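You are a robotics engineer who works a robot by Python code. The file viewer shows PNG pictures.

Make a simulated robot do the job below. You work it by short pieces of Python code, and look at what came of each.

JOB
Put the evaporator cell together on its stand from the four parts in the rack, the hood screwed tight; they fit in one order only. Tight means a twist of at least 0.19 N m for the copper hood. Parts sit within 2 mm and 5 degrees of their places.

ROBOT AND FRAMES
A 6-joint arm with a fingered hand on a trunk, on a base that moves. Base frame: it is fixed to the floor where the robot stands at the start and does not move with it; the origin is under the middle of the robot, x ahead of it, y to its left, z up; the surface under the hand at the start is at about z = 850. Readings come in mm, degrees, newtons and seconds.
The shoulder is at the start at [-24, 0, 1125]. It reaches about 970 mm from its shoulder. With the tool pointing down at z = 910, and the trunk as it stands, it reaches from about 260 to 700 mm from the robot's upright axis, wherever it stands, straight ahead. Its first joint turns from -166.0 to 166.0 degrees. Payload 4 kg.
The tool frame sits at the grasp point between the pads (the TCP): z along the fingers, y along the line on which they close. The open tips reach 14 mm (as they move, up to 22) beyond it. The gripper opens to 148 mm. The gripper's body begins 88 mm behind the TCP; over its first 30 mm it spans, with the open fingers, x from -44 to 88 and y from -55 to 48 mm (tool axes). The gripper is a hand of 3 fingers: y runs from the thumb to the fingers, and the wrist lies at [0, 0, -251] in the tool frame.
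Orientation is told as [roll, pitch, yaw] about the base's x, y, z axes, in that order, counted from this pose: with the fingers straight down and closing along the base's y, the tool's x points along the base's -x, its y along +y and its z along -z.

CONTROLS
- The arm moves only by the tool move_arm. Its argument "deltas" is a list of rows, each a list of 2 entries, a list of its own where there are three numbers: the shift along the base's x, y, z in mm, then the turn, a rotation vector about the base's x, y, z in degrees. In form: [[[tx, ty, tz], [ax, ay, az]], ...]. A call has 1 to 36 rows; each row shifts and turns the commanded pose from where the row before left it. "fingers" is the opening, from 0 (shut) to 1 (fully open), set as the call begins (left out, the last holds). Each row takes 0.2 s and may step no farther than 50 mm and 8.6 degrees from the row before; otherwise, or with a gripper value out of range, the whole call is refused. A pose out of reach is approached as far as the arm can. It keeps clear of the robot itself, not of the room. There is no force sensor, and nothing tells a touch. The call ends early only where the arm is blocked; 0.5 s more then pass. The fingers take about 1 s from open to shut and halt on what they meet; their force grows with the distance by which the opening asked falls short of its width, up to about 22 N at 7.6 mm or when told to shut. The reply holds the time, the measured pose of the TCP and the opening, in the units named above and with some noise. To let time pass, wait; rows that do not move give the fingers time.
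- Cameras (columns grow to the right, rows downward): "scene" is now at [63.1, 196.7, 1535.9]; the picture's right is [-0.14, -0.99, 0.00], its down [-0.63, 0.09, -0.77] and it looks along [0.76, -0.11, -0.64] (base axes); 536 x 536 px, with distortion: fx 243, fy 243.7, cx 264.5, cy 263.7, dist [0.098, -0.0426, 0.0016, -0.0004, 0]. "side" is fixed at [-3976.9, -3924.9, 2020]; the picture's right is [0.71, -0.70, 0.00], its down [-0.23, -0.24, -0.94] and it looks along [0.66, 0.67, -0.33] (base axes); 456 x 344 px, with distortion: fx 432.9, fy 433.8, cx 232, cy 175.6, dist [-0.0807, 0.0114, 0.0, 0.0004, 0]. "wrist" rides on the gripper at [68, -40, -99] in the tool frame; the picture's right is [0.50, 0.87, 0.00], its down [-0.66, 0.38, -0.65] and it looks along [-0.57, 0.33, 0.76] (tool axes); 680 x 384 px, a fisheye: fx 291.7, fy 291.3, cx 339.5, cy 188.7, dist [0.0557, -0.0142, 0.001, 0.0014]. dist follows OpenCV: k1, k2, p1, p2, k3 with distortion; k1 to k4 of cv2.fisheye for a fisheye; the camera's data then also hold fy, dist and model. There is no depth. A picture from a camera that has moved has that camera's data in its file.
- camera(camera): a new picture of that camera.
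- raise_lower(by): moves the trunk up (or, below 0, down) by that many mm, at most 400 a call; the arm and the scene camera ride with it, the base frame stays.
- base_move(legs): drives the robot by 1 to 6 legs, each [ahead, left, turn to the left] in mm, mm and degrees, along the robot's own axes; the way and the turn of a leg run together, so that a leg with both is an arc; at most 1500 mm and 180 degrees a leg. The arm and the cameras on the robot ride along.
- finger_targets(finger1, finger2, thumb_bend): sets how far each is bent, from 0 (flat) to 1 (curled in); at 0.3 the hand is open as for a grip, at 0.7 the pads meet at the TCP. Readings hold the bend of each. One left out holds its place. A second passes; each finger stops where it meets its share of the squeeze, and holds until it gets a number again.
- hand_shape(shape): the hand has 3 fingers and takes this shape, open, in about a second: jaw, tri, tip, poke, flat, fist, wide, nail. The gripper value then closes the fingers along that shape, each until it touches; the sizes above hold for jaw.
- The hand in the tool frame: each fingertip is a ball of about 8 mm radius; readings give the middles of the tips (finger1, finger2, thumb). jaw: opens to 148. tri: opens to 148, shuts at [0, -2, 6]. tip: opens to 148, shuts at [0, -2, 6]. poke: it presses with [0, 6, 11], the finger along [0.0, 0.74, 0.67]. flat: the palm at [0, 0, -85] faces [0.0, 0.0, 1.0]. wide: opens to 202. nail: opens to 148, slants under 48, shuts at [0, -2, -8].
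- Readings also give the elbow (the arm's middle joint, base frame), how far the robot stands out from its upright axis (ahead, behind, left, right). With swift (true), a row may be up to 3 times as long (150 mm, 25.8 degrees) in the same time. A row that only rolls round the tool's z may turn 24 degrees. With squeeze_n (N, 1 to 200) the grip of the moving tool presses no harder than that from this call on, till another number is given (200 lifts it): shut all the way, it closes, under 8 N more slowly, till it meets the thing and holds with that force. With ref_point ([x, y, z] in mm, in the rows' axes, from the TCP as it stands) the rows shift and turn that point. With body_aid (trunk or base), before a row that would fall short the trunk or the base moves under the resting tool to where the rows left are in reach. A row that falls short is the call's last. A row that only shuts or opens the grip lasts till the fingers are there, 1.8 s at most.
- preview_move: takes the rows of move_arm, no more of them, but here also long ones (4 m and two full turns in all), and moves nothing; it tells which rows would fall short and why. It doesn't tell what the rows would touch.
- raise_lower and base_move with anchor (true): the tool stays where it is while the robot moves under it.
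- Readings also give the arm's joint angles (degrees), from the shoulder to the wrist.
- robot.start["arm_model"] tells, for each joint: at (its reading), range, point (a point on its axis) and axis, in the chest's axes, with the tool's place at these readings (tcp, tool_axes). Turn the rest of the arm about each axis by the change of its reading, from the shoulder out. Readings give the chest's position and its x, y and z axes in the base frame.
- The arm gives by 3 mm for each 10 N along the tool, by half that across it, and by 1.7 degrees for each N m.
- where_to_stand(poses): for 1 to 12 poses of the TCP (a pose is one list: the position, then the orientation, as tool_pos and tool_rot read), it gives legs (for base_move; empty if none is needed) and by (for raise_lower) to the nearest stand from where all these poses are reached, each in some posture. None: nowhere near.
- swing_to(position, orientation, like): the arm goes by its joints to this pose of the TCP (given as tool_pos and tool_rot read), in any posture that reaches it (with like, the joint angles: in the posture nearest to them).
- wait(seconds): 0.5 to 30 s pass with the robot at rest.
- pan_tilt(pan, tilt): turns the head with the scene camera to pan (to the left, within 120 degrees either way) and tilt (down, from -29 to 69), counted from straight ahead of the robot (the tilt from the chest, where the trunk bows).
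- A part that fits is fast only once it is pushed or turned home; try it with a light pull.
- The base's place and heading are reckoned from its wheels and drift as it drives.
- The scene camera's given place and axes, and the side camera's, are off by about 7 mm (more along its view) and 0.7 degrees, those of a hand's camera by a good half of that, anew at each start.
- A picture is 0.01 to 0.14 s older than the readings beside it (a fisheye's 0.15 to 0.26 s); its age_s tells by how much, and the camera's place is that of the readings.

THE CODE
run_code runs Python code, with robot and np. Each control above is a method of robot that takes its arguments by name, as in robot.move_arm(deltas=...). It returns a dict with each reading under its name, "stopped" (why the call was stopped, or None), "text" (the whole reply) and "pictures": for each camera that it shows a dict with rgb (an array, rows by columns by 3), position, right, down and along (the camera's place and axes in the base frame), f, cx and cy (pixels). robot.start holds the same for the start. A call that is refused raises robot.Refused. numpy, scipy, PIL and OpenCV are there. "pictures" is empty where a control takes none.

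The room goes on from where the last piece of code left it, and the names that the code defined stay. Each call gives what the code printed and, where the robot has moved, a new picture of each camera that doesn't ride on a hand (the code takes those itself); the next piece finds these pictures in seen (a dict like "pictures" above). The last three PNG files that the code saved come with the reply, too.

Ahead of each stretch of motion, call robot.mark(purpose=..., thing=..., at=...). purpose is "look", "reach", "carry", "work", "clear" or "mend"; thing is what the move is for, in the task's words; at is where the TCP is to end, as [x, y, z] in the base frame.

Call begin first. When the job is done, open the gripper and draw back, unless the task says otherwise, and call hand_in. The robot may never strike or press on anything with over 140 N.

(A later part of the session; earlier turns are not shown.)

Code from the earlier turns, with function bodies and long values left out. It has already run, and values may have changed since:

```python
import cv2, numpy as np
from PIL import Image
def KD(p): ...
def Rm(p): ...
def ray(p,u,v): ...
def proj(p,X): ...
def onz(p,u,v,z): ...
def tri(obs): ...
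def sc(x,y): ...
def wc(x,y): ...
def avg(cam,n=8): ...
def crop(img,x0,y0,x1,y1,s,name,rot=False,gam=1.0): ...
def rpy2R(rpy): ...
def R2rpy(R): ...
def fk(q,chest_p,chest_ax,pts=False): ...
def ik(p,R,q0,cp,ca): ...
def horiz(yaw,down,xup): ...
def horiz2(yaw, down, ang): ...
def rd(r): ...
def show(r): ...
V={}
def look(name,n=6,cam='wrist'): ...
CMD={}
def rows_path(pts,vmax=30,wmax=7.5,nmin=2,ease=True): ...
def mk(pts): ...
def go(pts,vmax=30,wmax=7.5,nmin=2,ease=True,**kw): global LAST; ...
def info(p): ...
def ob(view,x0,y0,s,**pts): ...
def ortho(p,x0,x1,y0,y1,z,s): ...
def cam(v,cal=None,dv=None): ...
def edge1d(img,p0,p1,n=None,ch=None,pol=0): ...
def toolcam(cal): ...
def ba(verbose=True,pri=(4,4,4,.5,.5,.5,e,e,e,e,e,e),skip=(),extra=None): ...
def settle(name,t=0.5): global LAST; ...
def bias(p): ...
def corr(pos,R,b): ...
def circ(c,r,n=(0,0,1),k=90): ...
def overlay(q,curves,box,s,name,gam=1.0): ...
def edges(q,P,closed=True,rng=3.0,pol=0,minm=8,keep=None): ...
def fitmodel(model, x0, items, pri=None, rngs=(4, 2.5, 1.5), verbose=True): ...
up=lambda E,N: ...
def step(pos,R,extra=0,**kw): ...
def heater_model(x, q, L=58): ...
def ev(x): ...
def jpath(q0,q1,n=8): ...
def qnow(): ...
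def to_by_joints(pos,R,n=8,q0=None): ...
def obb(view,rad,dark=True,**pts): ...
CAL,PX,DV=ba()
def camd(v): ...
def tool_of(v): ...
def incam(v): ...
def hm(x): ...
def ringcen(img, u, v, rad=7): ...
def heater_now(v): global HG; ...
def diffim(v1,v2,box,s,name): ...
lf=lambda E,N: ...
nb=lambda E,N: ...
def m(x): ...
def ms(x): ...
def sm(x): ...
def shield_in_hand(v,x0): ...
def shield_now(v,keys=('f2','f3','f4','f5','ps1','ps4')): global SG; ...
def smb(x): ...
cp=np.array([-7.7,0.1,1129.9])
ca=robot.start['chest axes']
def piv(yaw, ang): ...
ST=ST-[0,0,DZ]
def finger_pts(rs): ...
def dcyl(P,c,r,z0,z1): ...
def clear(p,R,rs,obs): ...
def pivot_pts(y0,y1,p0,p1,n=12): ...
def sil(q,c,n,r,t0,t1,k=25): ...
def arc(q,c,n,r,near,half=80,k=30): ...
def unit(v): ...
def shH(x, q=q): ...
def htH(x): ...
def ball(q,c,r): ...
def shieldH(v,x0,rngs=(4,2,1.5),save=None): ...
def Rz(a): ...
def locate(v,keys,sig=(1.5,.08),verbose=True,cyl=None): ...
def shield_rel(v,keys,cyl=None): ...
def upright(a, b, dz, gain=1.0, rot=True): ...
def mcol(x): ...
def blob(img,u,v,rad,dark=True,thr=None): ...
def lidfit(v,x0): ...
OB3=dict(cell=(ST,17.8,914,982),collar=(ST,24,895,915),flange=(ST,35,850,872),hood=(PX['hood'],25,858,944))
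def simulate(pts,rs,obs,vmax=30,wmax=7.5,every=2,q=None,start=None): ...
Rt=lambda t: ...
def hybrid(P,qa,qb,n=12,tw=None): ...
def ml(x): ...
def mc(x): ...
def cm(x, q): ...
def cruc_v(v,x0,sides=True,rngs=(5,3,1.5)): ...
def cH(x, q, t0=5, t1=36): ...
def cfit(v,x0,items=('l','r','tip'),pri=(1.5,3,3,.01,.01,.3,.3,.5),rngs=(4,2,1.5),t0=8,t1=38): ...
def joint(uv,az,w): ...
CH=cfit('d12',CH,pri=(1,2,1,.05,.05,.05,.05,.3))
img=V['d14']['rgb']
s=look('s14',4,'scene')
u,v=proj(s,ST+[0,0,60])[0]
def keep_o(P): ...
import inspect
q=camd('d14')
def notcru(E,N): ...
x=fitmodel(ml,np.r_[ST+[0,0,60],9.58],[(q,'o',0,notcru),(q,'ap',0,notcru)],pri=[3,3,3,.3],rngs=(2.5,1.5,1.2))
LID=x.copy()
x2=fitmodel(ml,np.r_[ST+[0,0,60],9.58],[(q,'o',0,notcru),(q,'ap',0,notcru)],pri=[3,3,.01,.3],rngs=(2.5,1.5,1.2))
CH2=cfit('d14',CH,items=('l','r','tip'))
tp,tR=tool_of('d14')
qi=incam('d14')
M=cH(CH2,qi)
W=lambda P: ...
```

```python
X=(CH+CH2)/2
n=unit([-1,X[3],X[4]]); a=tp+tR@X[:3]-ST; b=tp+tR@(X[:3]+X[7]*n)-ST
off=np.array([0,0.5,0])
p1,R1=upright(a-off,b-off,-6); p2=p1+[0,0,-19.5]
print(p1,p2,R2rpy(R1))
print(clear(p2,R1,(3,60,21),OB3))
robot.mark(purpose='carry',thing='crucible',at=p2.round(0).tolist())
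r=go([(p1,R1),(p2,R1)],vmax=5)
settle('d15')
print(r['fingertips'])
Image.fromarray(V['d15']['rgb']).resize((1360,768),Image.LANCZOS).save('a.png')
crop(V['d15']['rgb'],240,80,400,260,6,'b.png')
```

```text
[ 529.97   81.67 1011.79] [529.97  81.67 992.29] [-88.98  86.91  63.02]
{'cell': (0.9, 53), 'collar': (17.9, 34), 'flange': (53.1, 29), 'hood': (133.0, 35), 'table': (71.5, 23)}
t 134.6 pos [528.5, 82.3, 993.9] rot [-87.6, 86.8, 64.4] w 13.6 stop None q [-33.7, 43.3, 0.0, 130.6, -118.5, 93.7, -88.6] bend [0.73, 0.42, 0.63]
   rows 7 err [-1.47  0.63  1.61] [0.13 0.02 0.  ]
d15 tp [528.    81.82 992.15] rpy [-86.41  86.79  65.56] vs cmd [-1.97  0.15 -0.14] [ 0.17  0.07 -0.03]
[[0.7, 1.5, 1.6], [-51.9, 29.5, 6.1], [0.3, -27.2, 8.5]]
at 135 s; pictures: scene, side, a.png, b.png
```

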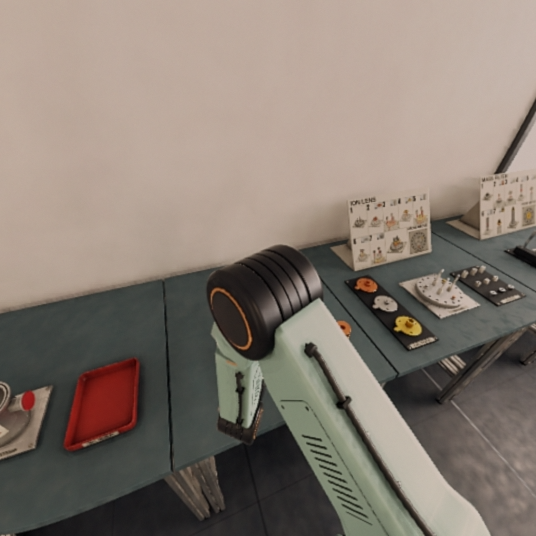

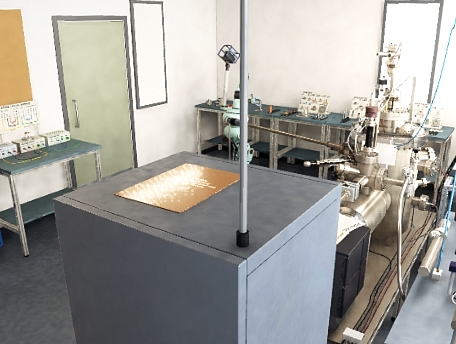

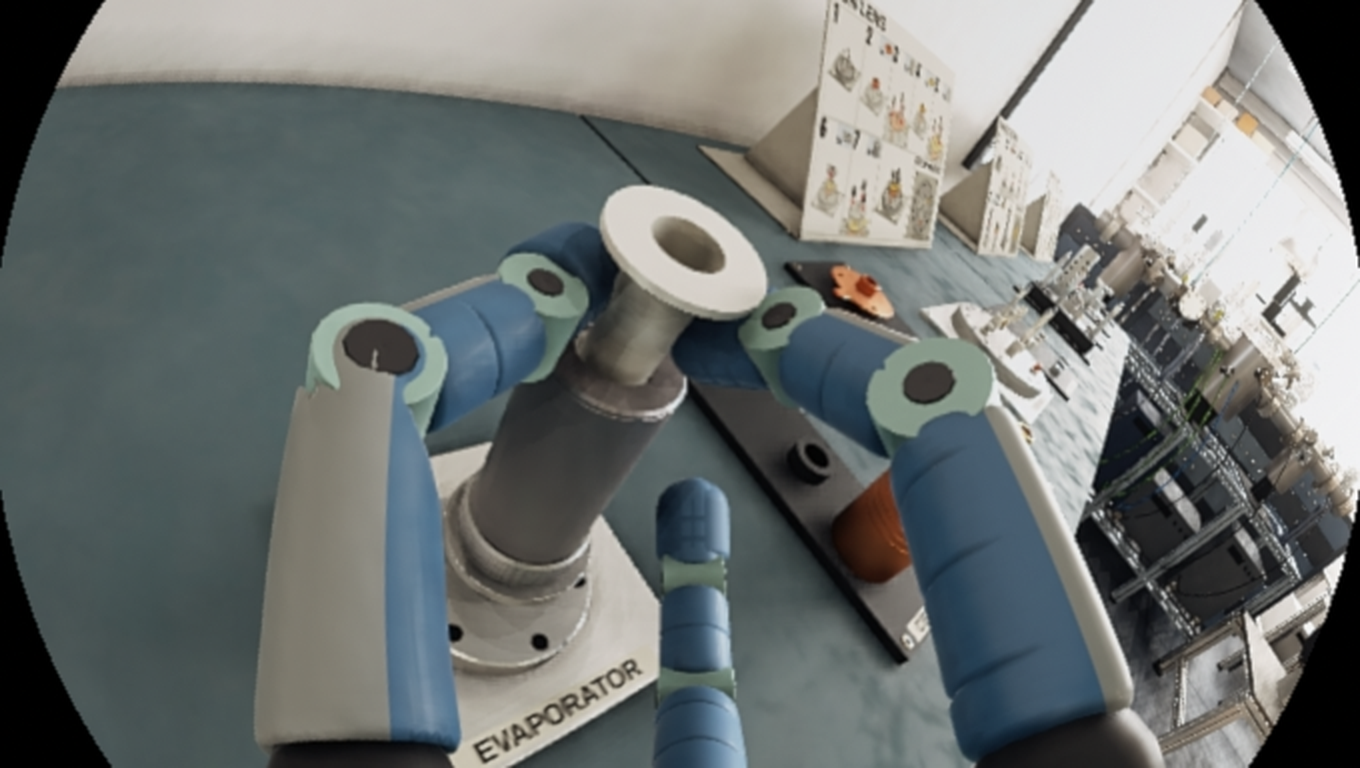

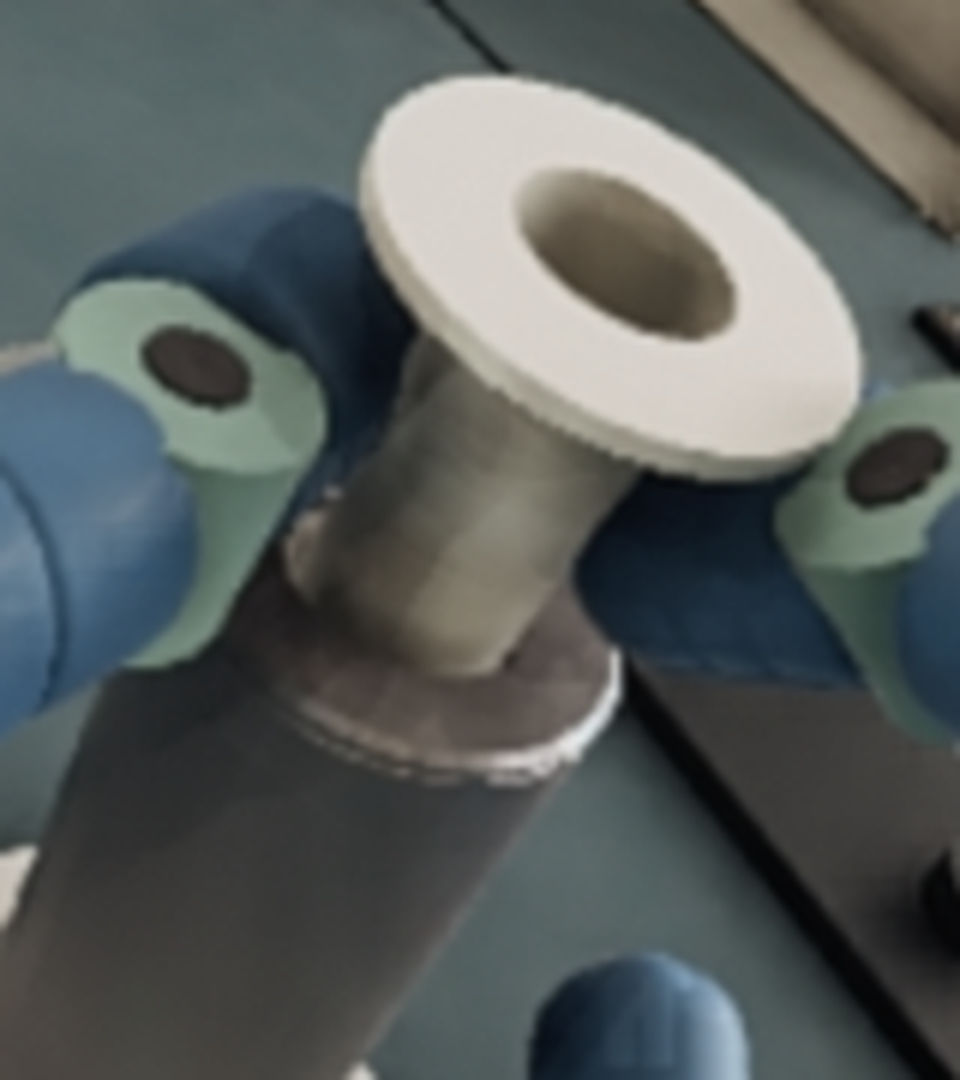

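```python
tp,tR=locate('d15',['f3','ps1'])
qi=incam('d15')
def cF(x):
    M=cH(np.r_[x,8.88,8.18,45.55],qi,6,26); n=unit([-1,x[3],x[4]]); M['bore']=circ(x[:3]-n*2,7.3,n); return M
for v,x0 in (('d14',X[:5]),('d15',np.r_[17.9,-14,1,.055,.13])):
    qi=incam(v)
    x=fitmodel(cF,x0,[(qi,'face',0,lambda E,N:N[:,1]<0.3),(qi,'l',0,None,False),(qi,'r',0,None,False)],pri=[1.5,3,3,.1,.1],rngs=(3,2,1.5))
    n=unit([-1,x[3],x[4]]); print(v,'tilt',np.degrees(x[3:5]),'tip',x[:3]+45.55*n)
    t_,R_=tool_of(v); a=t_+R_@x[:3]-ST; b=t_+R_@(x[:3]+45.55*n)-ST; print('  top',a,'tip',b)
M=cF(x)
overlay(qi,[M['l'],M['r'],M['tip'],M['face'],M['bore'],(ml(LID)['ap']-tp)@tR,(ml(LID)['o']-tp)@tR],(240,80,400,260),6,'b.png')
```

```text
d15 dv [ 3.4  -3.94 -7.49  0.02 -0.01 -0.03] sd [0.41 0.61 1.22] {'f3': [0.2, -0.3], 'ps1': [-0.2, 0.5]}
  true tool [531.4   77.88 984.66] vs cmd [ 1.43 -3.78 -7.63]
fit [ 18.31 -14.     3.39   0.05   0.01] sd [0.28 0.16 0.83 0.01 0.02] [('face', 53, 0.08), ('l', 9, 0.3), ('r', 18, 0.39)]
d14 tilt [2.94 0.43] tip [-27.18 -11.66   3.73]
  top [  0.64  -0.27 115.89] tip [ 1.41  0.35 70.35]
fit [ 17.87 -14.33   1.08   0.06   0.14] sd [0.28 0.21 0.96 0.01 0.02] [('face', 54, 0.15), ('l', 8, 0.51), ('r', 17, 0.3)]
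d15 tilt [3.57 7.89] tip [-27.17 -11.52   7.28]
  top [-1.63 -1.62 82.37] tip [ 3.57 -4.69 37.22]
at 135 s; pictures: b.png
```

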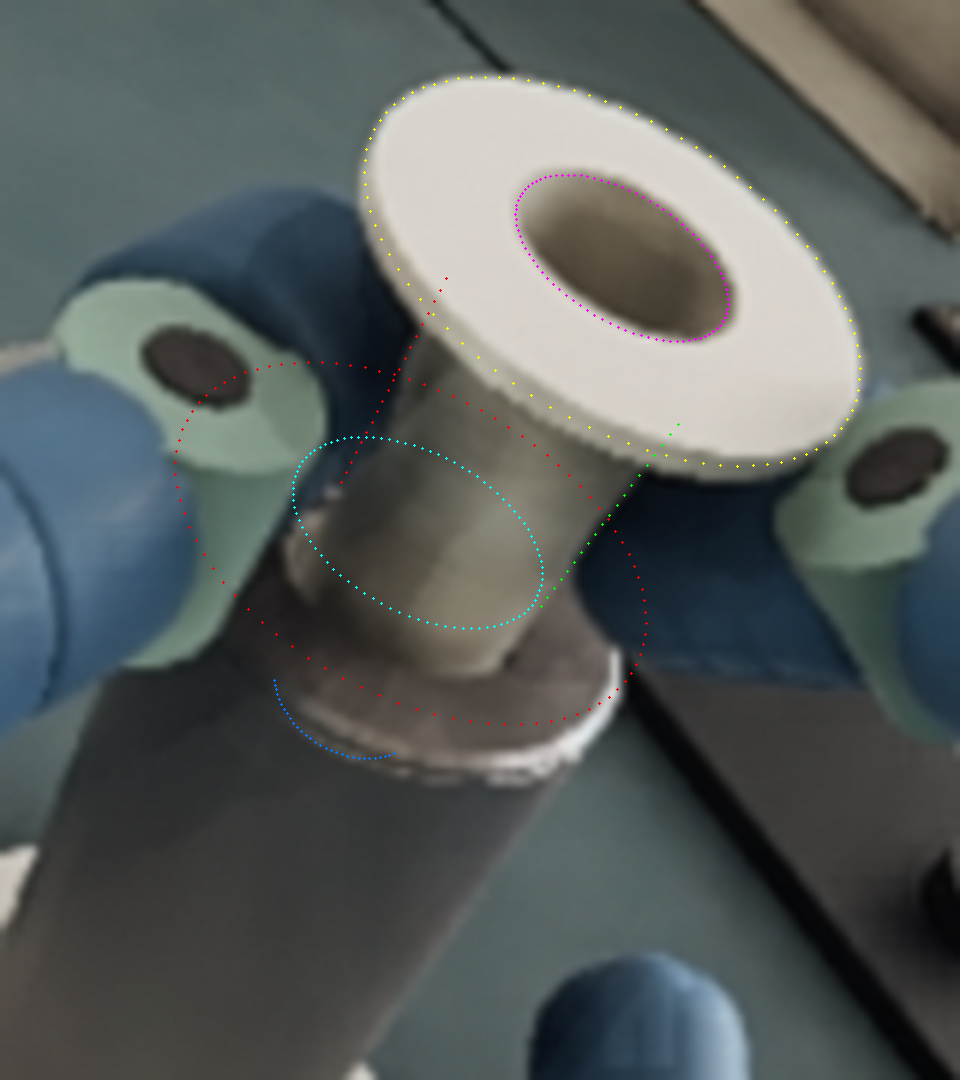

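```python
DV.pop('d15')
tp,tR=locate('d15',['f3'],cyl=(18.0,10,55))
qi=incam('d15')
a=tp+tR@x[:3]-ST; b=tp+tR@(x[:3]+45.55*n)-ST; print('top',a,'tip',b)
tl=(LID[:3]-tp)@tR
def lidm(y):
    nn=tR.T@np.array([0,0,1.]); return dict(o=circ(y[:3],17.77,nn))
y=fitmodel(lidm,tl,[(qi,'o',0,lambda E,N:(E[:,1]>185)&(E[:,0]>290))],pri=[.5,3,3],rngs=(3,2,1.5))
print('lid in tool',tl,y)
overlay(qi,[M['l'],M['r'],M['tip'],M['face'],(ml(LID)['ap']-tp)@tR,(ml(LID)['o']-tp)@tR,(np.array([PX[k] for k in('f2','f3','f4')])-tp)@tR],(200,80,400,340),4,'b.png')
```

```text
d15 dv [ 1.04 -0.36  1.88  0.01 -0.04 -0.  ] sd [0.41 0.36 1.09] {'f3': [-0.1, -0.1]}
  true tool [529.04  81.46 994.02] vs cmd [-0.93 -0.2   1.73]
top [-4.01  1.97 91.73] tip [ 1.22 -1.12 46.59]
fit [-15.36 -11.92   7.3 ] sd [0.54 0.35 0.63] [('o', 28, 0.19)]
lid in tool [-15.42 -12.77   5.89] [-15.36 -11.92   7.3 ]
at 135 s; pictures: b.png
```

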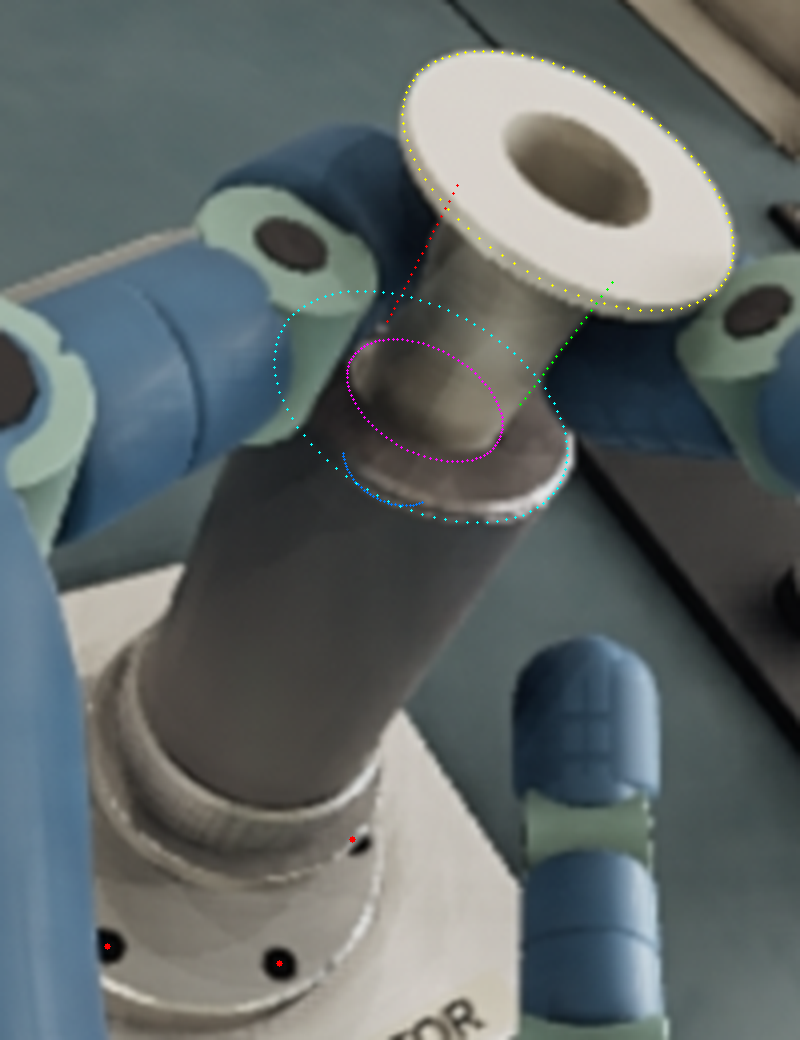

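```python
R=CMD['R']
p=CMD['p']+2.8*R[:,2]+0.5*R[:,1]+[0,0,-3]
r=go([(p,R)],vmax=2.5)
settle('d16',0.5)
qi=incam('d16')
x=fitmodel(cF,np.r_[17.9,-14,2.5,.055,.06],[(qi,'face',0,lambda E,N:N[:,1]<0.3),(qi,'l',0,None,False),(qi,'r',0,None,False)],pri=[1.5,3,3,.1,.1],rngs=(3,2,1.5))
n=unit([-1,x[3],x[4]]); print('tilt',np.degrees(x[3:5]),'tip',x[:3]+45.55*n)
y=fitmodel(lidm,[-12.4,-12.4,4.3],[(qi,'o',0,lambda E,N:(E[:,1]>178)&(E[:,0]>290))],pri=[.5,3,3],rngs=(3,2,1.5))
M=cF(x)
overlay(qi,[M['l'],M['r'],M['tip'],M['face'],lidm(y)['o']],(240,80,400,260),6,'b.png')
```

```text
t 135.8 pos [529.7, 81.5, 990.5] rot [-87.6, 86.8, 64.4] w 13.6 stop None q [-33.3, 43.7, 0.0, 130.2, -118.9, 93.6, -88.6] bend [0.73, 0.42, 0.63]
   rows 2 err [-2.51  1.59  1.24] [0.13 0.02 0.  ]
d16 tp [530.22  79.95 990.36] rpy [-86.88  86.88  65.04] vs cmd [-1.99  0.03  1.09] [ 0.08  0.09 -0.08]
fit [ 18.18 -13.96   3.35   0.05   0.02] sd [0.29 0.16 0.91 0.01 0.02] [('face', 53, 0.11), ('l', 8, 0.25), ('r', 19, 0.43)]
tilt [2.68 1.07] tip [-27.32 -11.82   4.2 ]
fit [-12.36 -12.24   4.09] sd [0.5  0.34 0.59] [('o', 29, 0.24)]
at 136 s; pictures: scene, side, b.png
```

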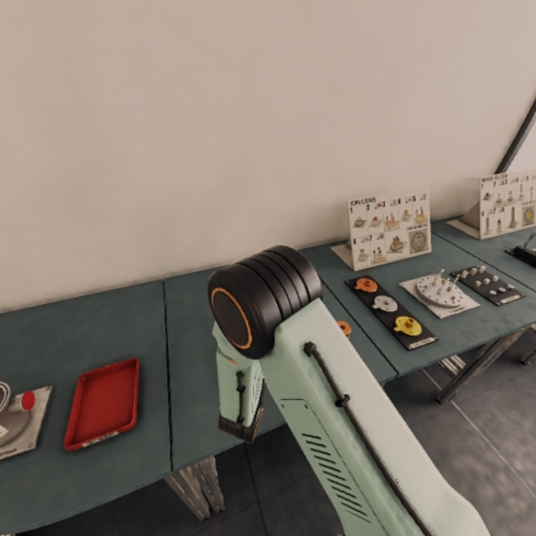

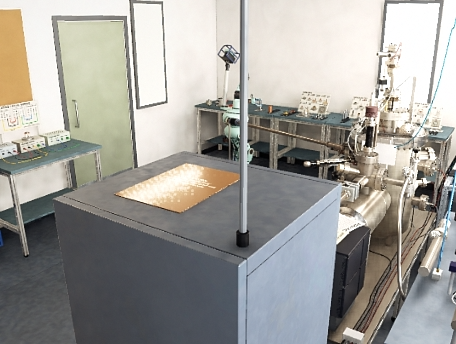

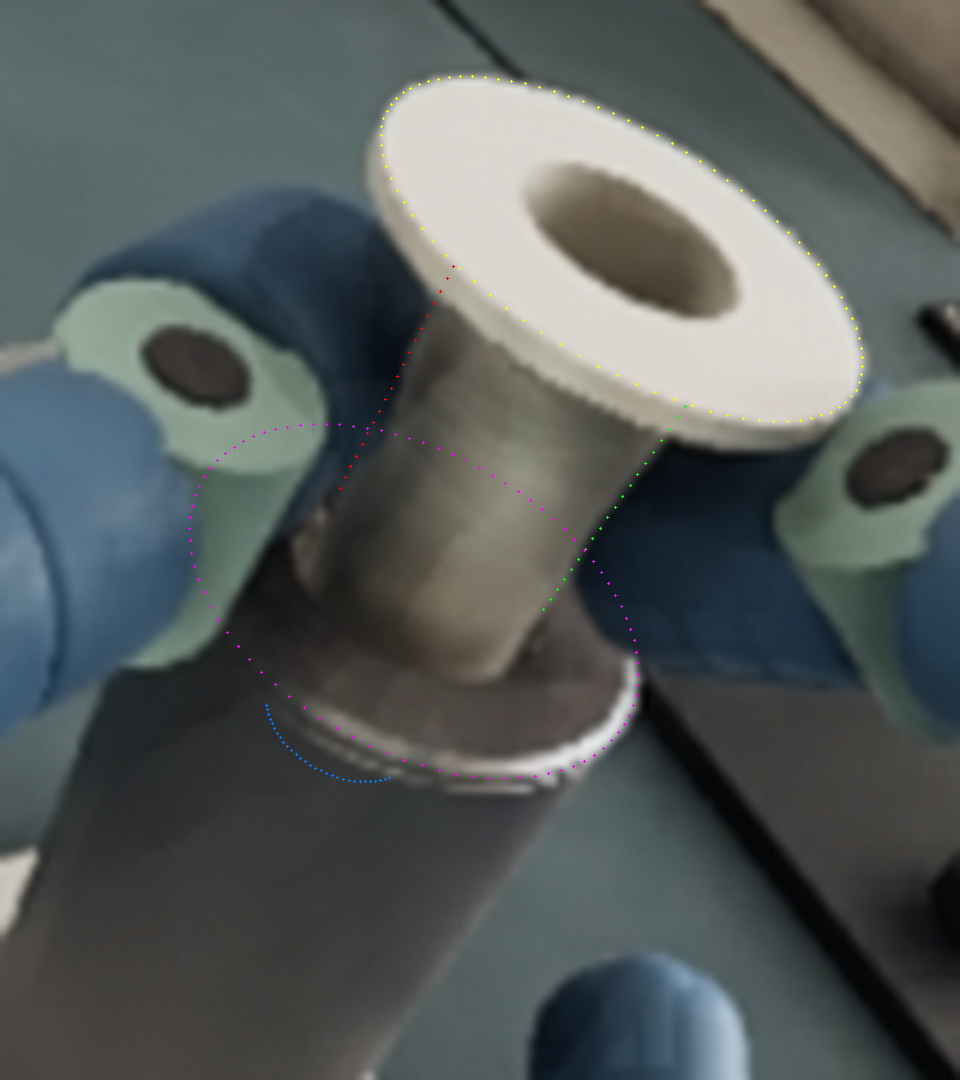

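```python
R=CMD['R']; ydir=unit(R[:,1]*[1,1,0])
p=CMD['p']+14*ydir
robot.mark(purpose='clear',thing='crucible',at=p.round(0).tolist())
r=robot.finger_targets(thumb_bend=0.36); show(r); print(r['fingertips'])
p_=look('d17',3)
crop(p_['rgb'],200,80,440,300,4,'a.png')
```

```text
t 137.6 pos [529.4, 81.3, 990.5] rot [-87.1, 86.7, 64.8] w 38.9 stop None q [-33.3, 43.7, 0.0, 130.2, -119.0, 93.6, -88.6] bend [0.73, 0.42, 0.54]
[[3.0, 1.1, 2.0], [-51.9, 29.5, 6.1], [-0.1, -51.4, 11.3]]
at 138 s; pictures: scene, side, a.png
```

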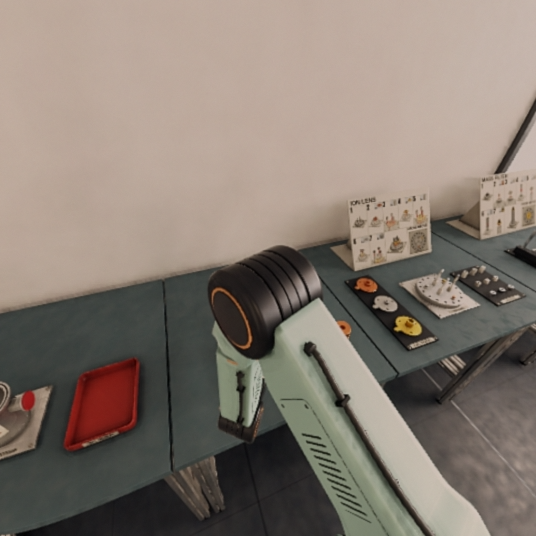

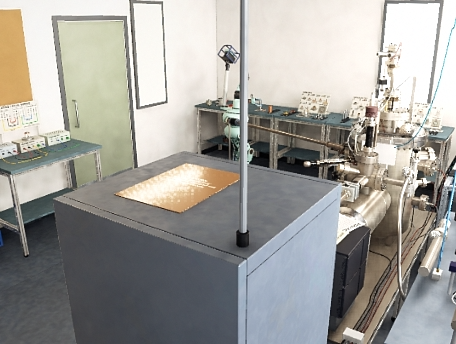

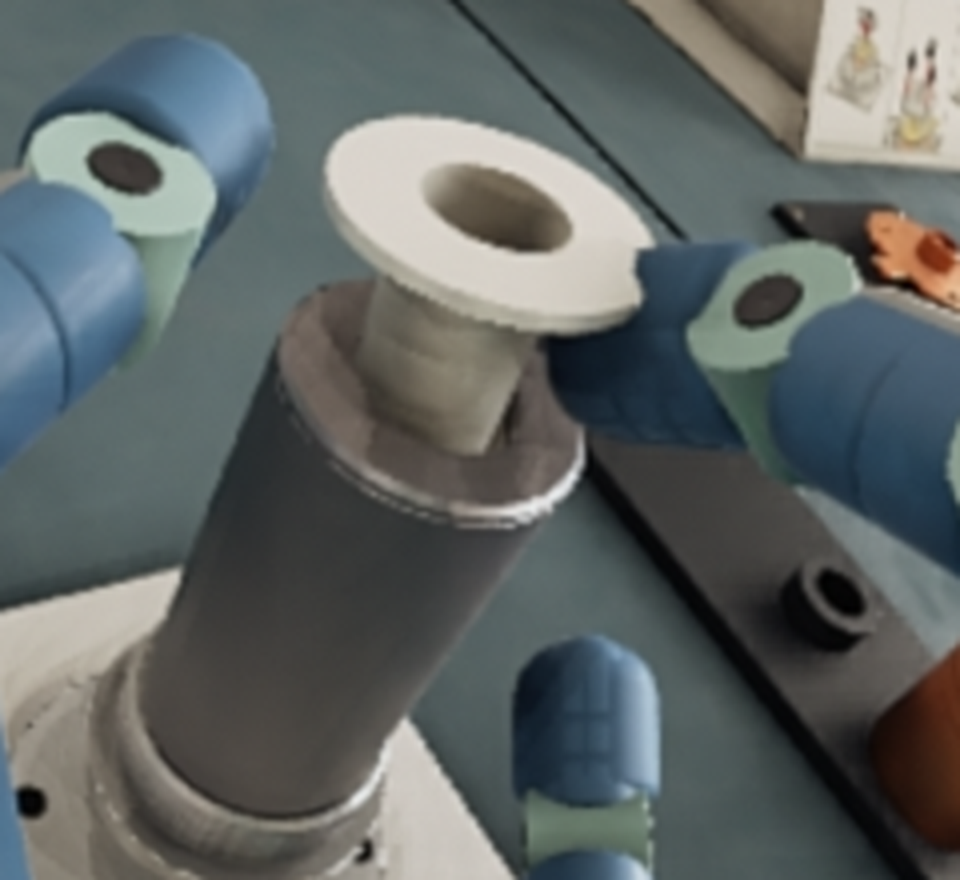

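```python
p=CMD['p']+15*ydir
r=go([(p,R)],vmax=2.5)
settle('d18',0.5); print(LAST['fingertips'])
crop(V['d18']['rgb'],180,80,420,300,4,'a.png')
```

```text
t 139.5 pos [523.9, 67.6, 988.7] rot [-87.1, 86.8, 64.9] w 62.2 stop None q [-32.0, 43.5, 0.0, 132.4, -120.2, 94.5, -86.8] bend [0.73, 0.42, 0.37]
   rows 8 err [-1.27  0.93 -0.56] [0.14 0.04 0.  ]
d18 tp [524.89  67.62 989.83] rpy [-86.65  86.73  65.27] vs cmd [-0.28  0.96  0.57] [ 0.22  0.04 -0.07]
[[3.0, 1.1, 2.0], [-51.9, 29.5, 6.1], [-0.2, -75.5, 5.8]]
at 140 s; pictures: scene, side, a.png
```

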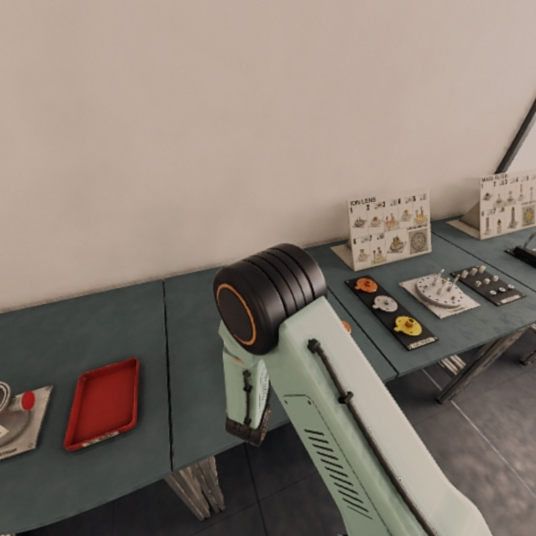

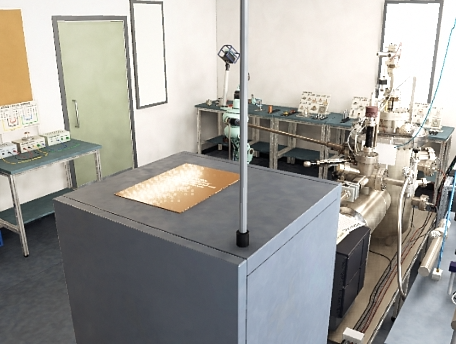

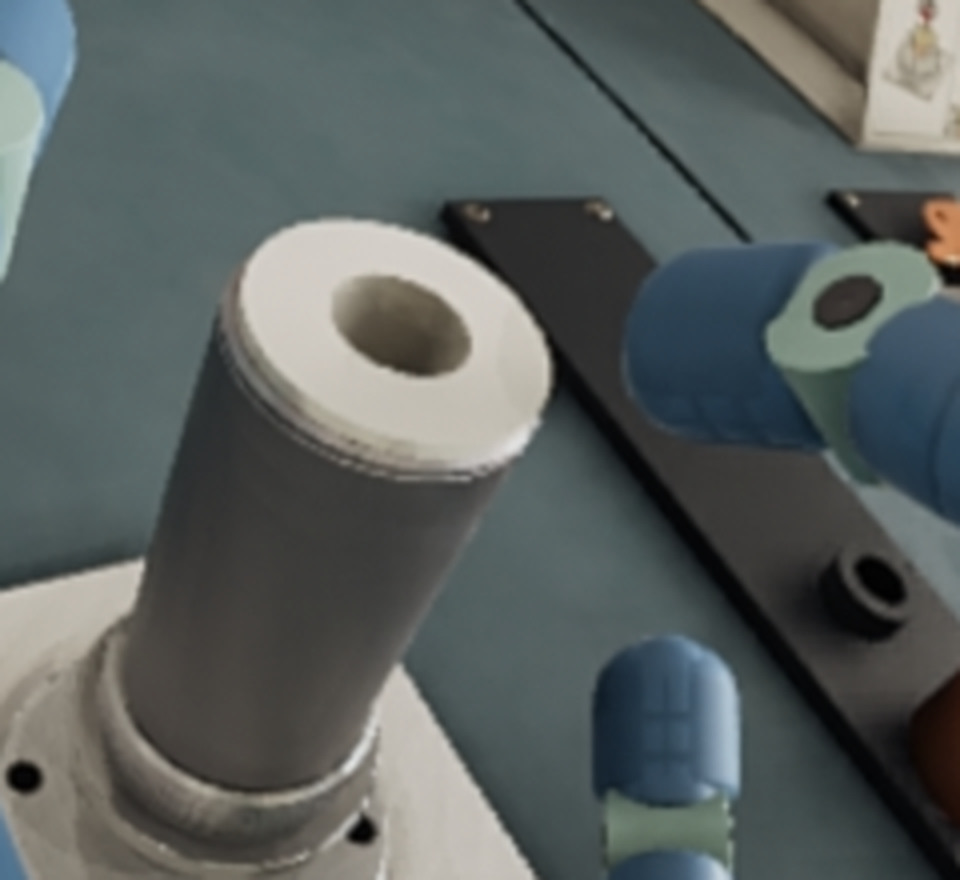

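```python
tp,tR=locate('d18',['f3','f4'],cyl=(18.0,10,55))
q=camd('d18')
def lipm(x): return dict(face=circ(x[:3],17,unit([x[3],x[4],1])),bore=circ(x[:3],x[5],unit([x[3],x[4],1])))
x=fitmodel(lipm,np.r_[ST+[0,0,62],0,0,7.3],[(q,'face',0,lambda E,N:N[:,1]<0.2),(q,'bore',0,None)],pri=[3,3,3,.1,.1,1],rngs=(3,2,1.5))
print('lip top rel ST',x[:3]-ST,np.degrees(x[3:5]))
overlay(q,[lipm(x)['face'],lipm(x)['bore'],circ(ST+[0,0,59.5],17.77)],(220,120,340,220),9,'a.png')
Image.fromarray(V['d18']['rgb']).resize((1360,768),Image.LANCZOS).save('b.png')
# views that show the hood
H=PX['hood']
for k,v in V.items():
    if v['model']!='fisheye': continue
    q=cam(k); d=np.linalg.norm(H-q['position']); u,w=proj(q,H+[0,0,-40])[0]
    if 30<u<650 and 30<w<354: print(k,round(d),int(u),int(w),np.round(q['position']),end=' | ')
```

```text
d18 dv [ 0.59 -1.16  0.55  0.   -0.01  0.01] sd [0.32 0.2  0.8 ] {'f3': [-0.0, -0.1], 'f4': [0.0, 0.1]}
  true tool [525.48  66.47 990.38] vs cmd [ 0.31 -0.2   1.11]
fit [540.6   90.28 982.89  -0.     0.01   7.61] sd [0.56 0.35 0.49 0.01 0.01 0.08] [('face', 52, 0.13), ('bore', 90, 0.12)]
lip top rel ST [ 0.3  -0.42 61.95] [-0.19  0.47]
s0 365 286 105 [ 335. -136. 1262.] | a0 345 302 76 [ 382. -136. 1262.] | a1 224 308 59 [ 449.  -69. 1154.] | a2 174 265 82 [ 525.  -27. 1094.] | a3 162 257 155 [ 596.  -30. 1054.] | a3b 162 257 155 [ 596.  -30. 1054.] | a3c 162 257 156 [ 597.  -30. 1054.] | a4 133 246 194 [ 594.  -36. 1016.] | tmp 133 246 194 [ 594.  -36. 1016.] | a5 132 248 191 [ 593.  -36. 1015.] | a6 169 271 136 [ 591.  -36. 1072.] | b1 339 164 134 [ 431.  125. 1171.] | b2 283 129 126 [ 471.  108. 1115.] | b3 265 108 147 [ 468.  109. 1081.] | b4 263 109 148 [ 466.  107. 1079.] | b5 261 107 154 [ 465.  108. 1074.] | b6 260 105 155 [ 465.  108. 1072.] | b7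 259 102 156 [ 466.  108. 1069.] | b8 256 99 161 [ 465.  108. 1064.] | b9 257 100 160 [ 465.  108. 1064.] | b10 258 100 158 [ 466.  109. 1066.] | b11 276 123 133 [ 465.  107. 1103.] | c5 298 140 108 [ 465.  105. 1142.] | c6 263 110 139 [ 463.  104. 1084.] | c7 262 109 139 [ 464.  103. 1083.] | c12 315 427 270 [ 466.  162. 1088.] | c13 305 443 258 [ 464.  161. 1067.] | c14 292 471 233 [ 462.  162. 1024.] | c15 288 476 229 [ 462.  161. 1016.] | c16 288 479 228 [ 463.  161. 1014.] | c17 289 479 227 [ 464.  162. 1014.] | c18 321 410 265 [ 451.  156. 1107.] | d5 290 132 114 [ 465.  105. 1128.] | d6 283 124 118 [ 462.  106. 1115.] | d7 281 123 118 [ 464.  106. 1113.] | d13 311 444 265 [ 465.  159. 1086.] | d14 311 444 265 [ 465.  159. 1086.] | d15 300 457 249 [ 462.  160. 1058.] | d16 298 458 250 [ 465.  158. 1056.] | d17 298 458 250 [ 465.  158. 1056.] | d18 287 450 247 [ 459.  146. 1056.] |
at 140 s; pictures: a.png, b.png
```

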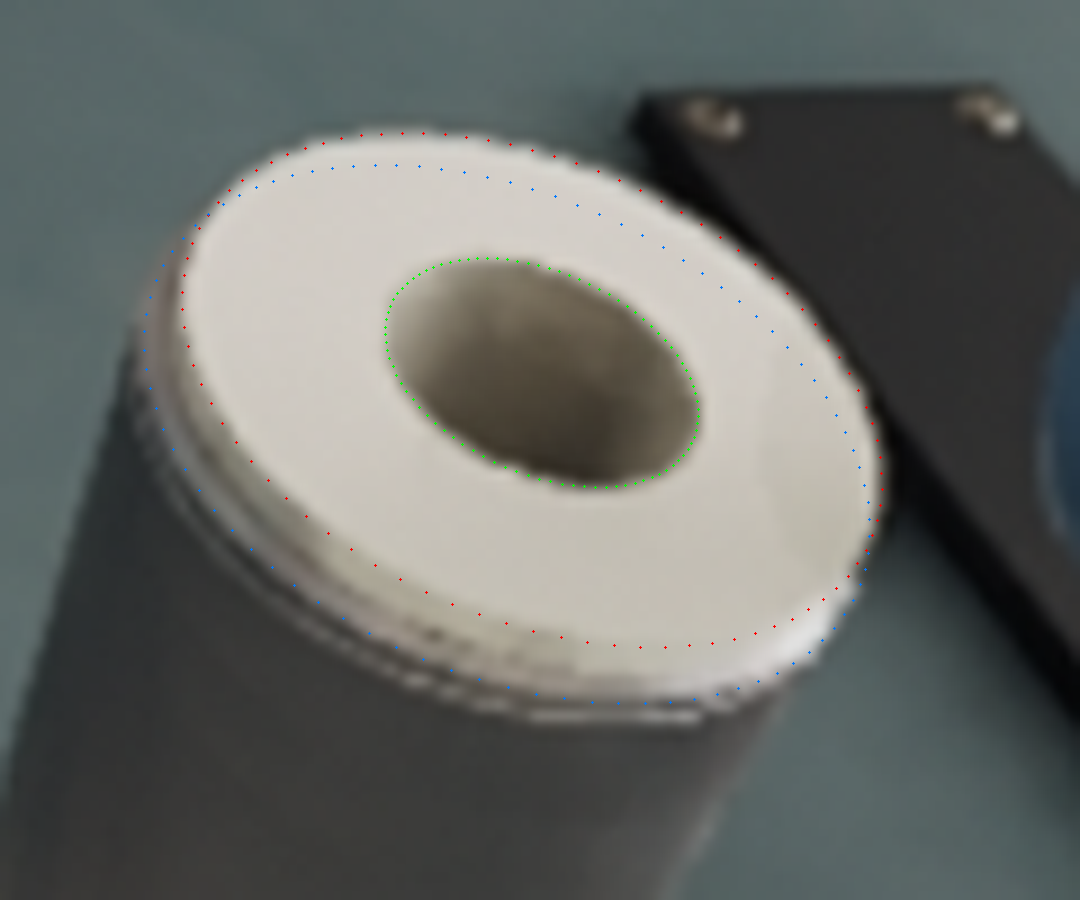

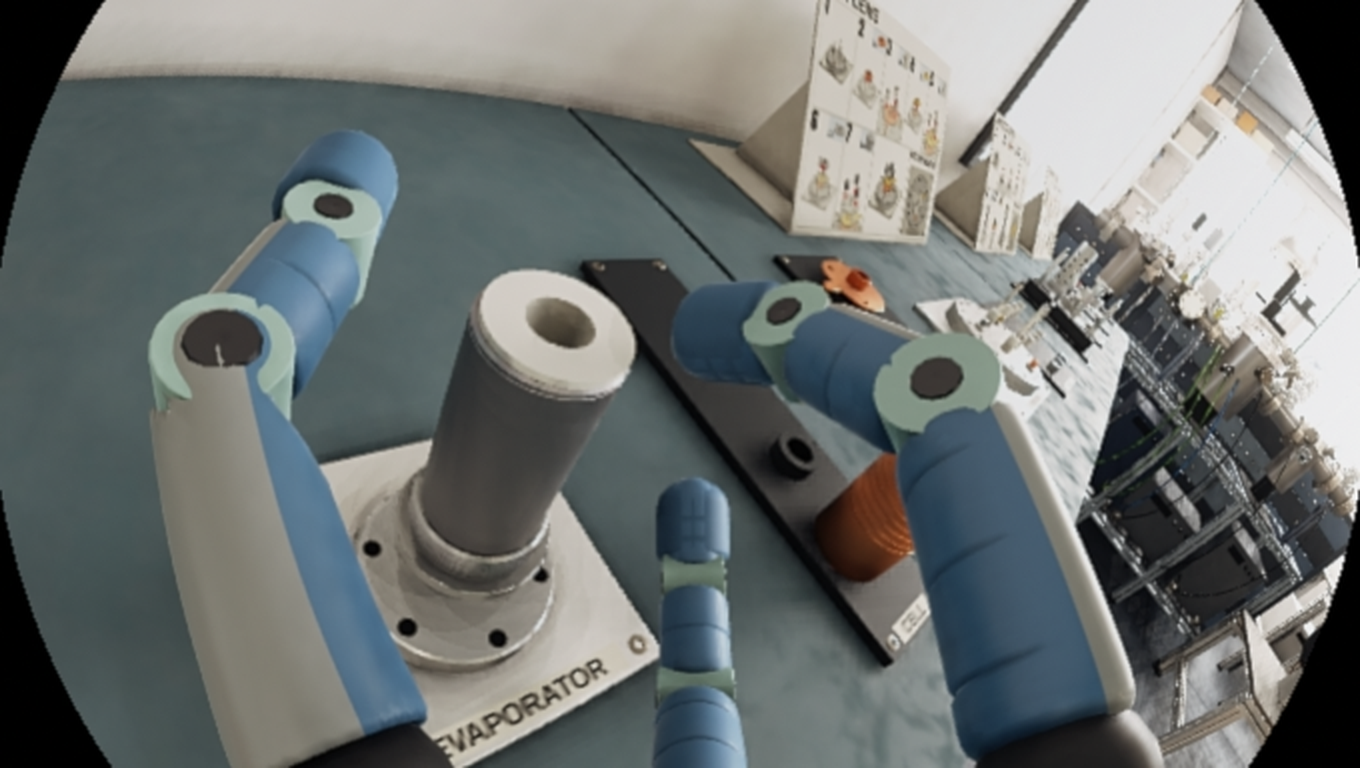

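```python
def tile(specs,name,s=5):
    ims=[]
    for k,P,hw,hh in specs:
        q=cam(k); u,w=proj(q,P)[0]; u=int(np.clip(u,hw,680-hw)); w=int(np.clip(w,hh,384-hh))
        a=V[k]['rgb'][w-hh:w+hh,u-hw:u+hw]; a=(255*(a/255.)**.8).astype(np.uint8)
        ims.append(np.array(Image.fromarray(a).resize((600,600),Image.LANCZOS)))
    rows=[np.hstack(ims[i:i+2]) for i in range(0,len(ims),2)]
    Image.fromarray(np.vstack(rows)).save(name)
Hm=H+[0,0,-35]
tile([('a4',Hm,85,85),('a2',Hm,70,70),('c15',Hm,60,60),('b8',Hm,65,65)],'a.png')
S_=ST+[0,0,-15]
tile([('b2',S_,45,45),('b3',S_,50,50),('d18',S_,55,55),('c16',S_,65,65)],'b.png')
```

```text
at 140 s; pictures: a.png, b.png
```

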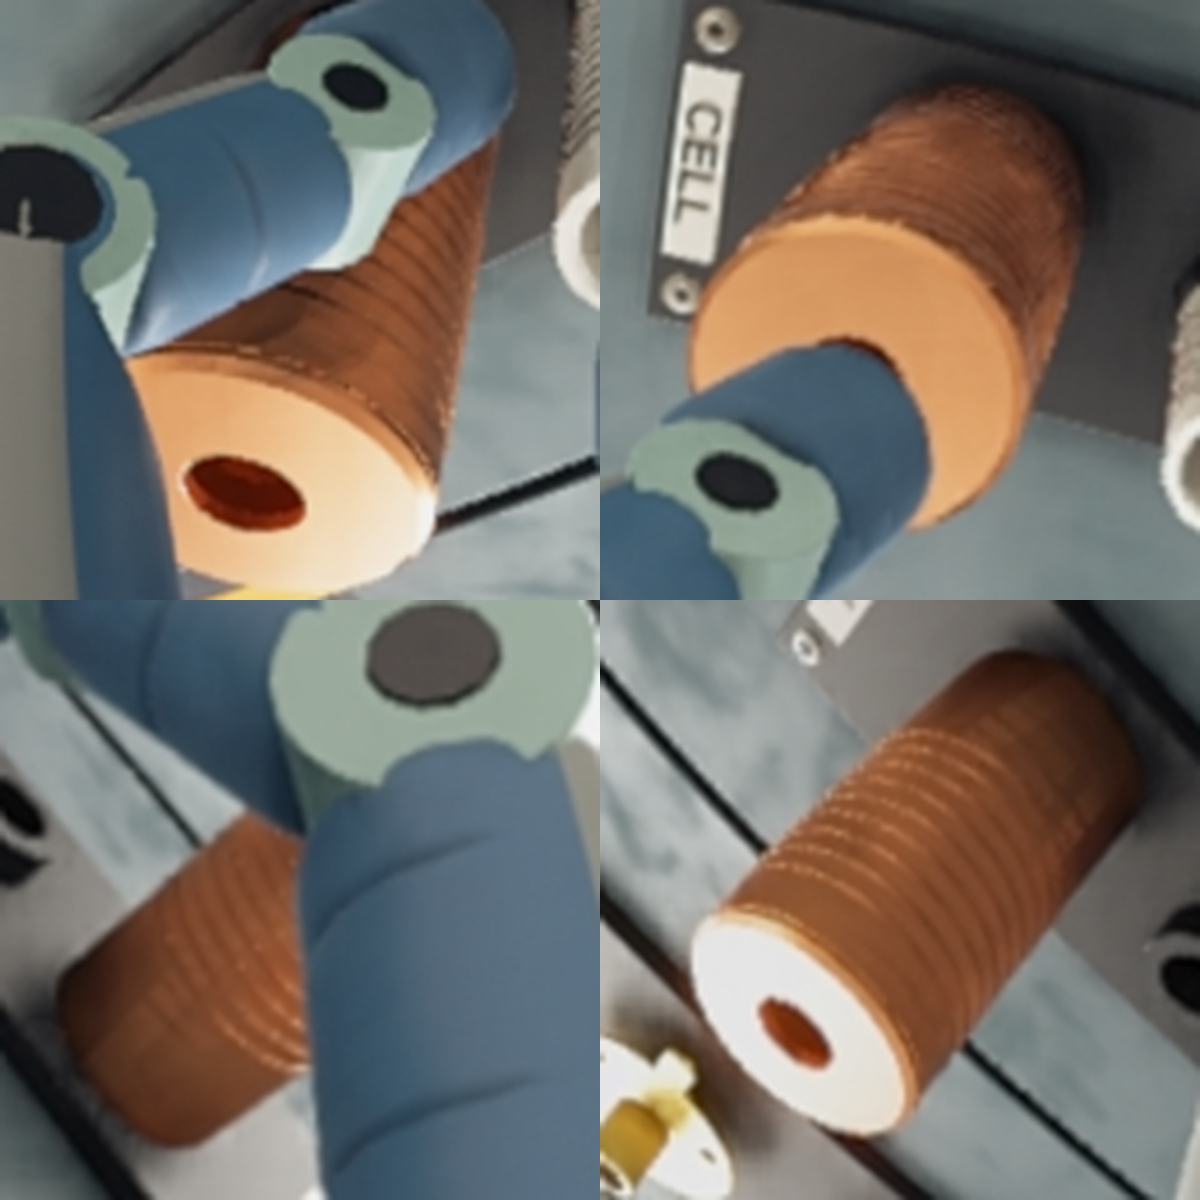

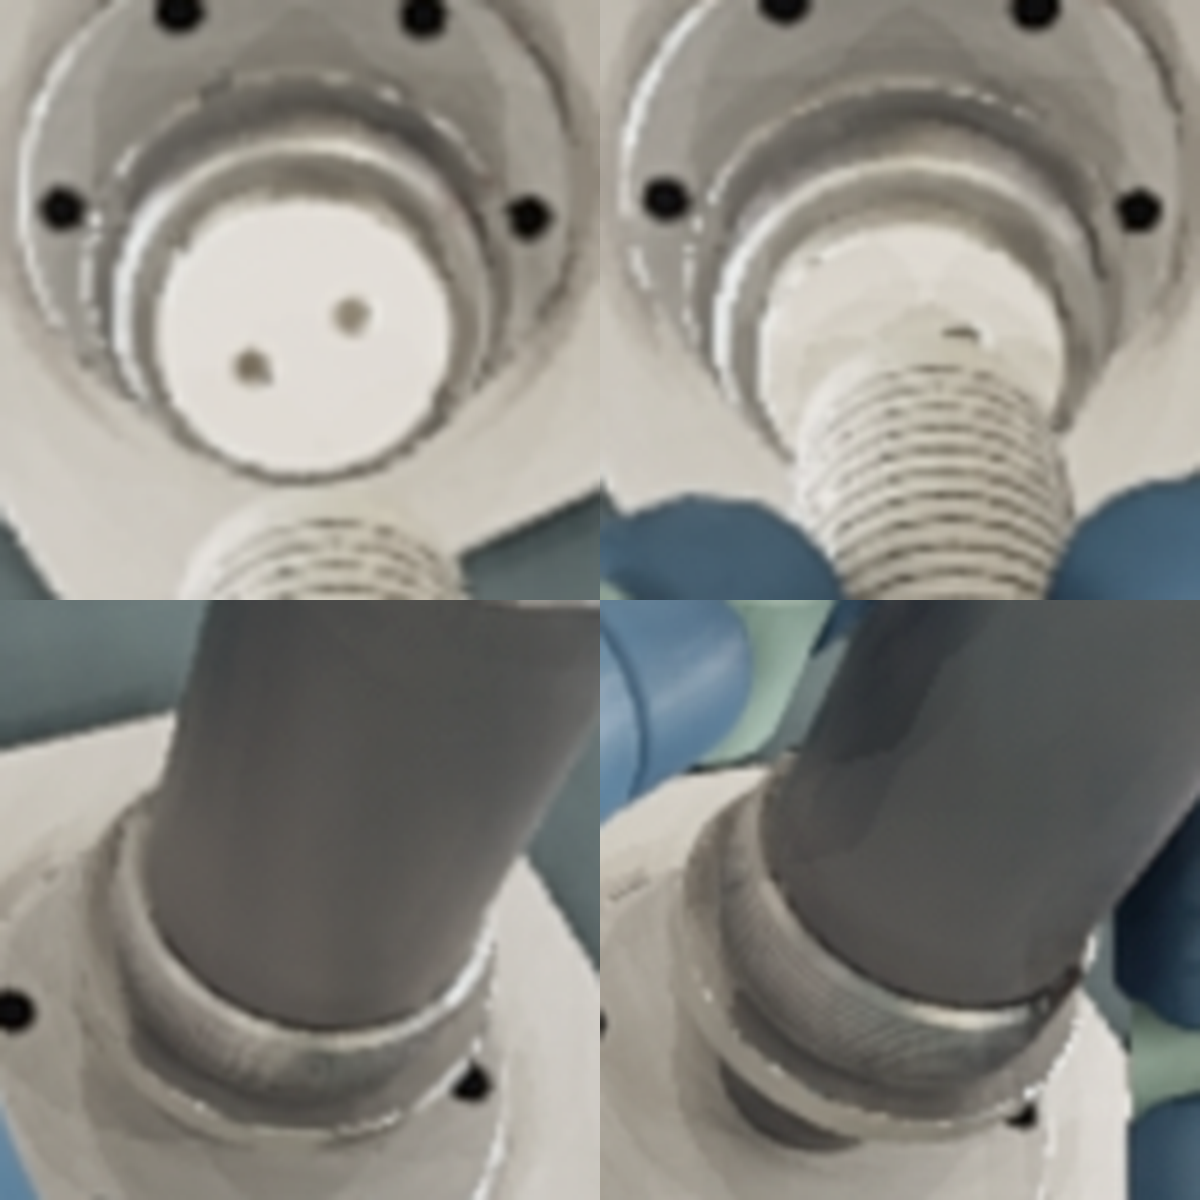

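```python
print(OB3); print(cp,ca)
print(LAST.keys())
qa=qnow(); print(qa)
for psi in (20,45,60):
    Rh=rpy2R([0,0,psi]); pe=np.array([H[0],H[1],990.])
    qb,er=ik(pe,Rh,np.array([13,20,0,90,0,70,-13-psi-90.]),cp,ca); print(psi,qb.round(1),er)
```

```text
{'cell': (array([540.3 ,  90.7 , 920.94]), 17.8, 914, 982), 'collar': (array([540.3 ,  90.7 , 920.94]), 24, 895, 915), 'flange': (array([540.3 ,  90.7 , 920.94]), 35, 850, 872), 'hood': (array([ 512.75, -113.32,  943.74]), 25, 858, 944)}
[  -7.7    0.1 1129.9] [[0.9912, 0.0, -0.1322], [0.0, 1.0, 0.0], [0.1322, 0.0, 0.9912]]
dict_keys(['stopped', 'text', 'time', 'tool_pos', 'tool_rot', 'grip_width', 'shape', 'bend', 'fingertips', 'joint angles', 'elbow', 'trunk travel left (down, up)', 'robot x, y, heading', 'stands out', 'chest position', 'chest axes', 'head pan, tilt', 'pictures'])
[ -32.    43.5    0.   132.3 -120.1   94.5  -86.8]
20 [  13.5   21.7    0.   101.1    2.3   49.8 -124.9] 1.2370466625985538e-12
45 [  13.5   21.7    0.   101.1    2.3   49.8 -149.9] 1.7978853814247008e-12
60 [  13.5   21.7    0.   101.1    2.3   49.8 -164.9] 1.7079697025079935e-12
at 140 s; pictures: none, as the robot has not moved
```

```python
RH=rpy2R([0,0,57]); pe=np.array([H[0]+0.5,H[1]-1,985.])
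qb,er=ik(pe,RH,np.array([13,20,0,90,0,50,-160.]),cp,ca); print(qb)
qa,er=ik(CMD['p'],CMD['R'],qnow(),cp,ca)
P=[CMD['p'],CMD['p']+[-2,-3,28],[519,25,1045],[515,-50,1048],[513.3,-105,1020],pe]
pts=hybrid(P,qa,qb,n=16,tw=lambda t:np.interp(t,[0,.1,.88,1],[0,.03,1,1]))
OB3['cell']=(ST,17.8,914,983.2)
rows=simulate(pts,(58,58,58),OB3,vmax=28,wmax=8.0,every=2)
print(len(rows))
pv=robot.preview_move(deltas=rows); print(pv['text'])
```

```text
[  13.62   22.2     0.    101.2     2.35   49.23 -162.03]
0 [525.  66. 999.] [ -32.   42.    0.  132. -119.   94.  -88.] {'cell': 11.9, 'collar': 33.5, 'flange': 63.7, 'hood': 118.6, 'table': 78.3}
2 [ 522.   56. 1030.] [ -34.   36.    0.  127. -105.   89.  -96.] {'cell': 36.2, 'collar': 61.1, 'flange': 95.3, 'hood': 116.5, 'table': 110.8}
4 [ 520.   33. 1043.] [ -33.   32.    0.  120.  -91.   83. -105.] {'cell': 46.3, 'collar': 79.2, 'flange': 112.9, 'hood': 109.8, 'table': 128.1}
6 [ 518.   13. 1046.] [ -30.   29.    0.  114.  -77.   79. -113.] {'cell': 50.5, 'collar': 88.3, 'flange': 121.8, 'hood': 105.6, 'table': 133.0}
8 [ 517.   -8. 1047.] [ -25.   26.    0.  108.  -65.   74. -121.] {'cell': 54.4, 'collar': 97.3, 'flange': 129.2, 'hood': 102.3, 'table': 137.3}
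10 [ 516.  -30. 1048.] [ -18.   22.    0.  104.  -52.   69. -129.] {'cell': 63.9, 'collar': 108.0, 'flange': 137.8, 'hood': 98.8, 'table': 143.9}
12 [ 515.  -52. 1048.] [ -10.   20.    0.  101.  -38.   64. -137.] {'cell': 78.8, 'collar': 119.2, 'flange': 148.7, 'hood': 95.3, 'table': 152.5}
14 [ 514.  -78. 1041.] [  -1.   18.    0.  100.  -23.   58. -147.] {'cell': 96.1, 'collar': 130.8, 'flange': 158.4, 'hood': 85.7, 'table': 156.2}
16 [ 513. -101. 1025.] [   9.   18.    0.  101.   -7.   52. -157.] {'cell': 112.8, 'collar': 139.4, 'flange': 163.7, 'hood': 71.5, 'table': 152.3}
18 [ 513. -113.  995.] [  14.   21.    0.  102.    2.   49. -162.] {'cell': 117.6, 'collar': 133.7, 'flange': 151.8, 'hood': 44.1, 'table': 127.3}
19 [ 513. -114.  985.] [  14.   22.    0.  101.    2.   49. -162.] {'cell': 116.8, 'collar': 130.0, 'flange': 145.9, 'hood': 36.9, 'table': 118.5}
20
every row is in reach
fingertips at the last pose, as now bent (base frame): [[509.0, -116.0, 984.0], [515.0, -54.0, 980.0], [575.0, -156.0, 980.0]]
at 140 s; pictures: scene, side
```

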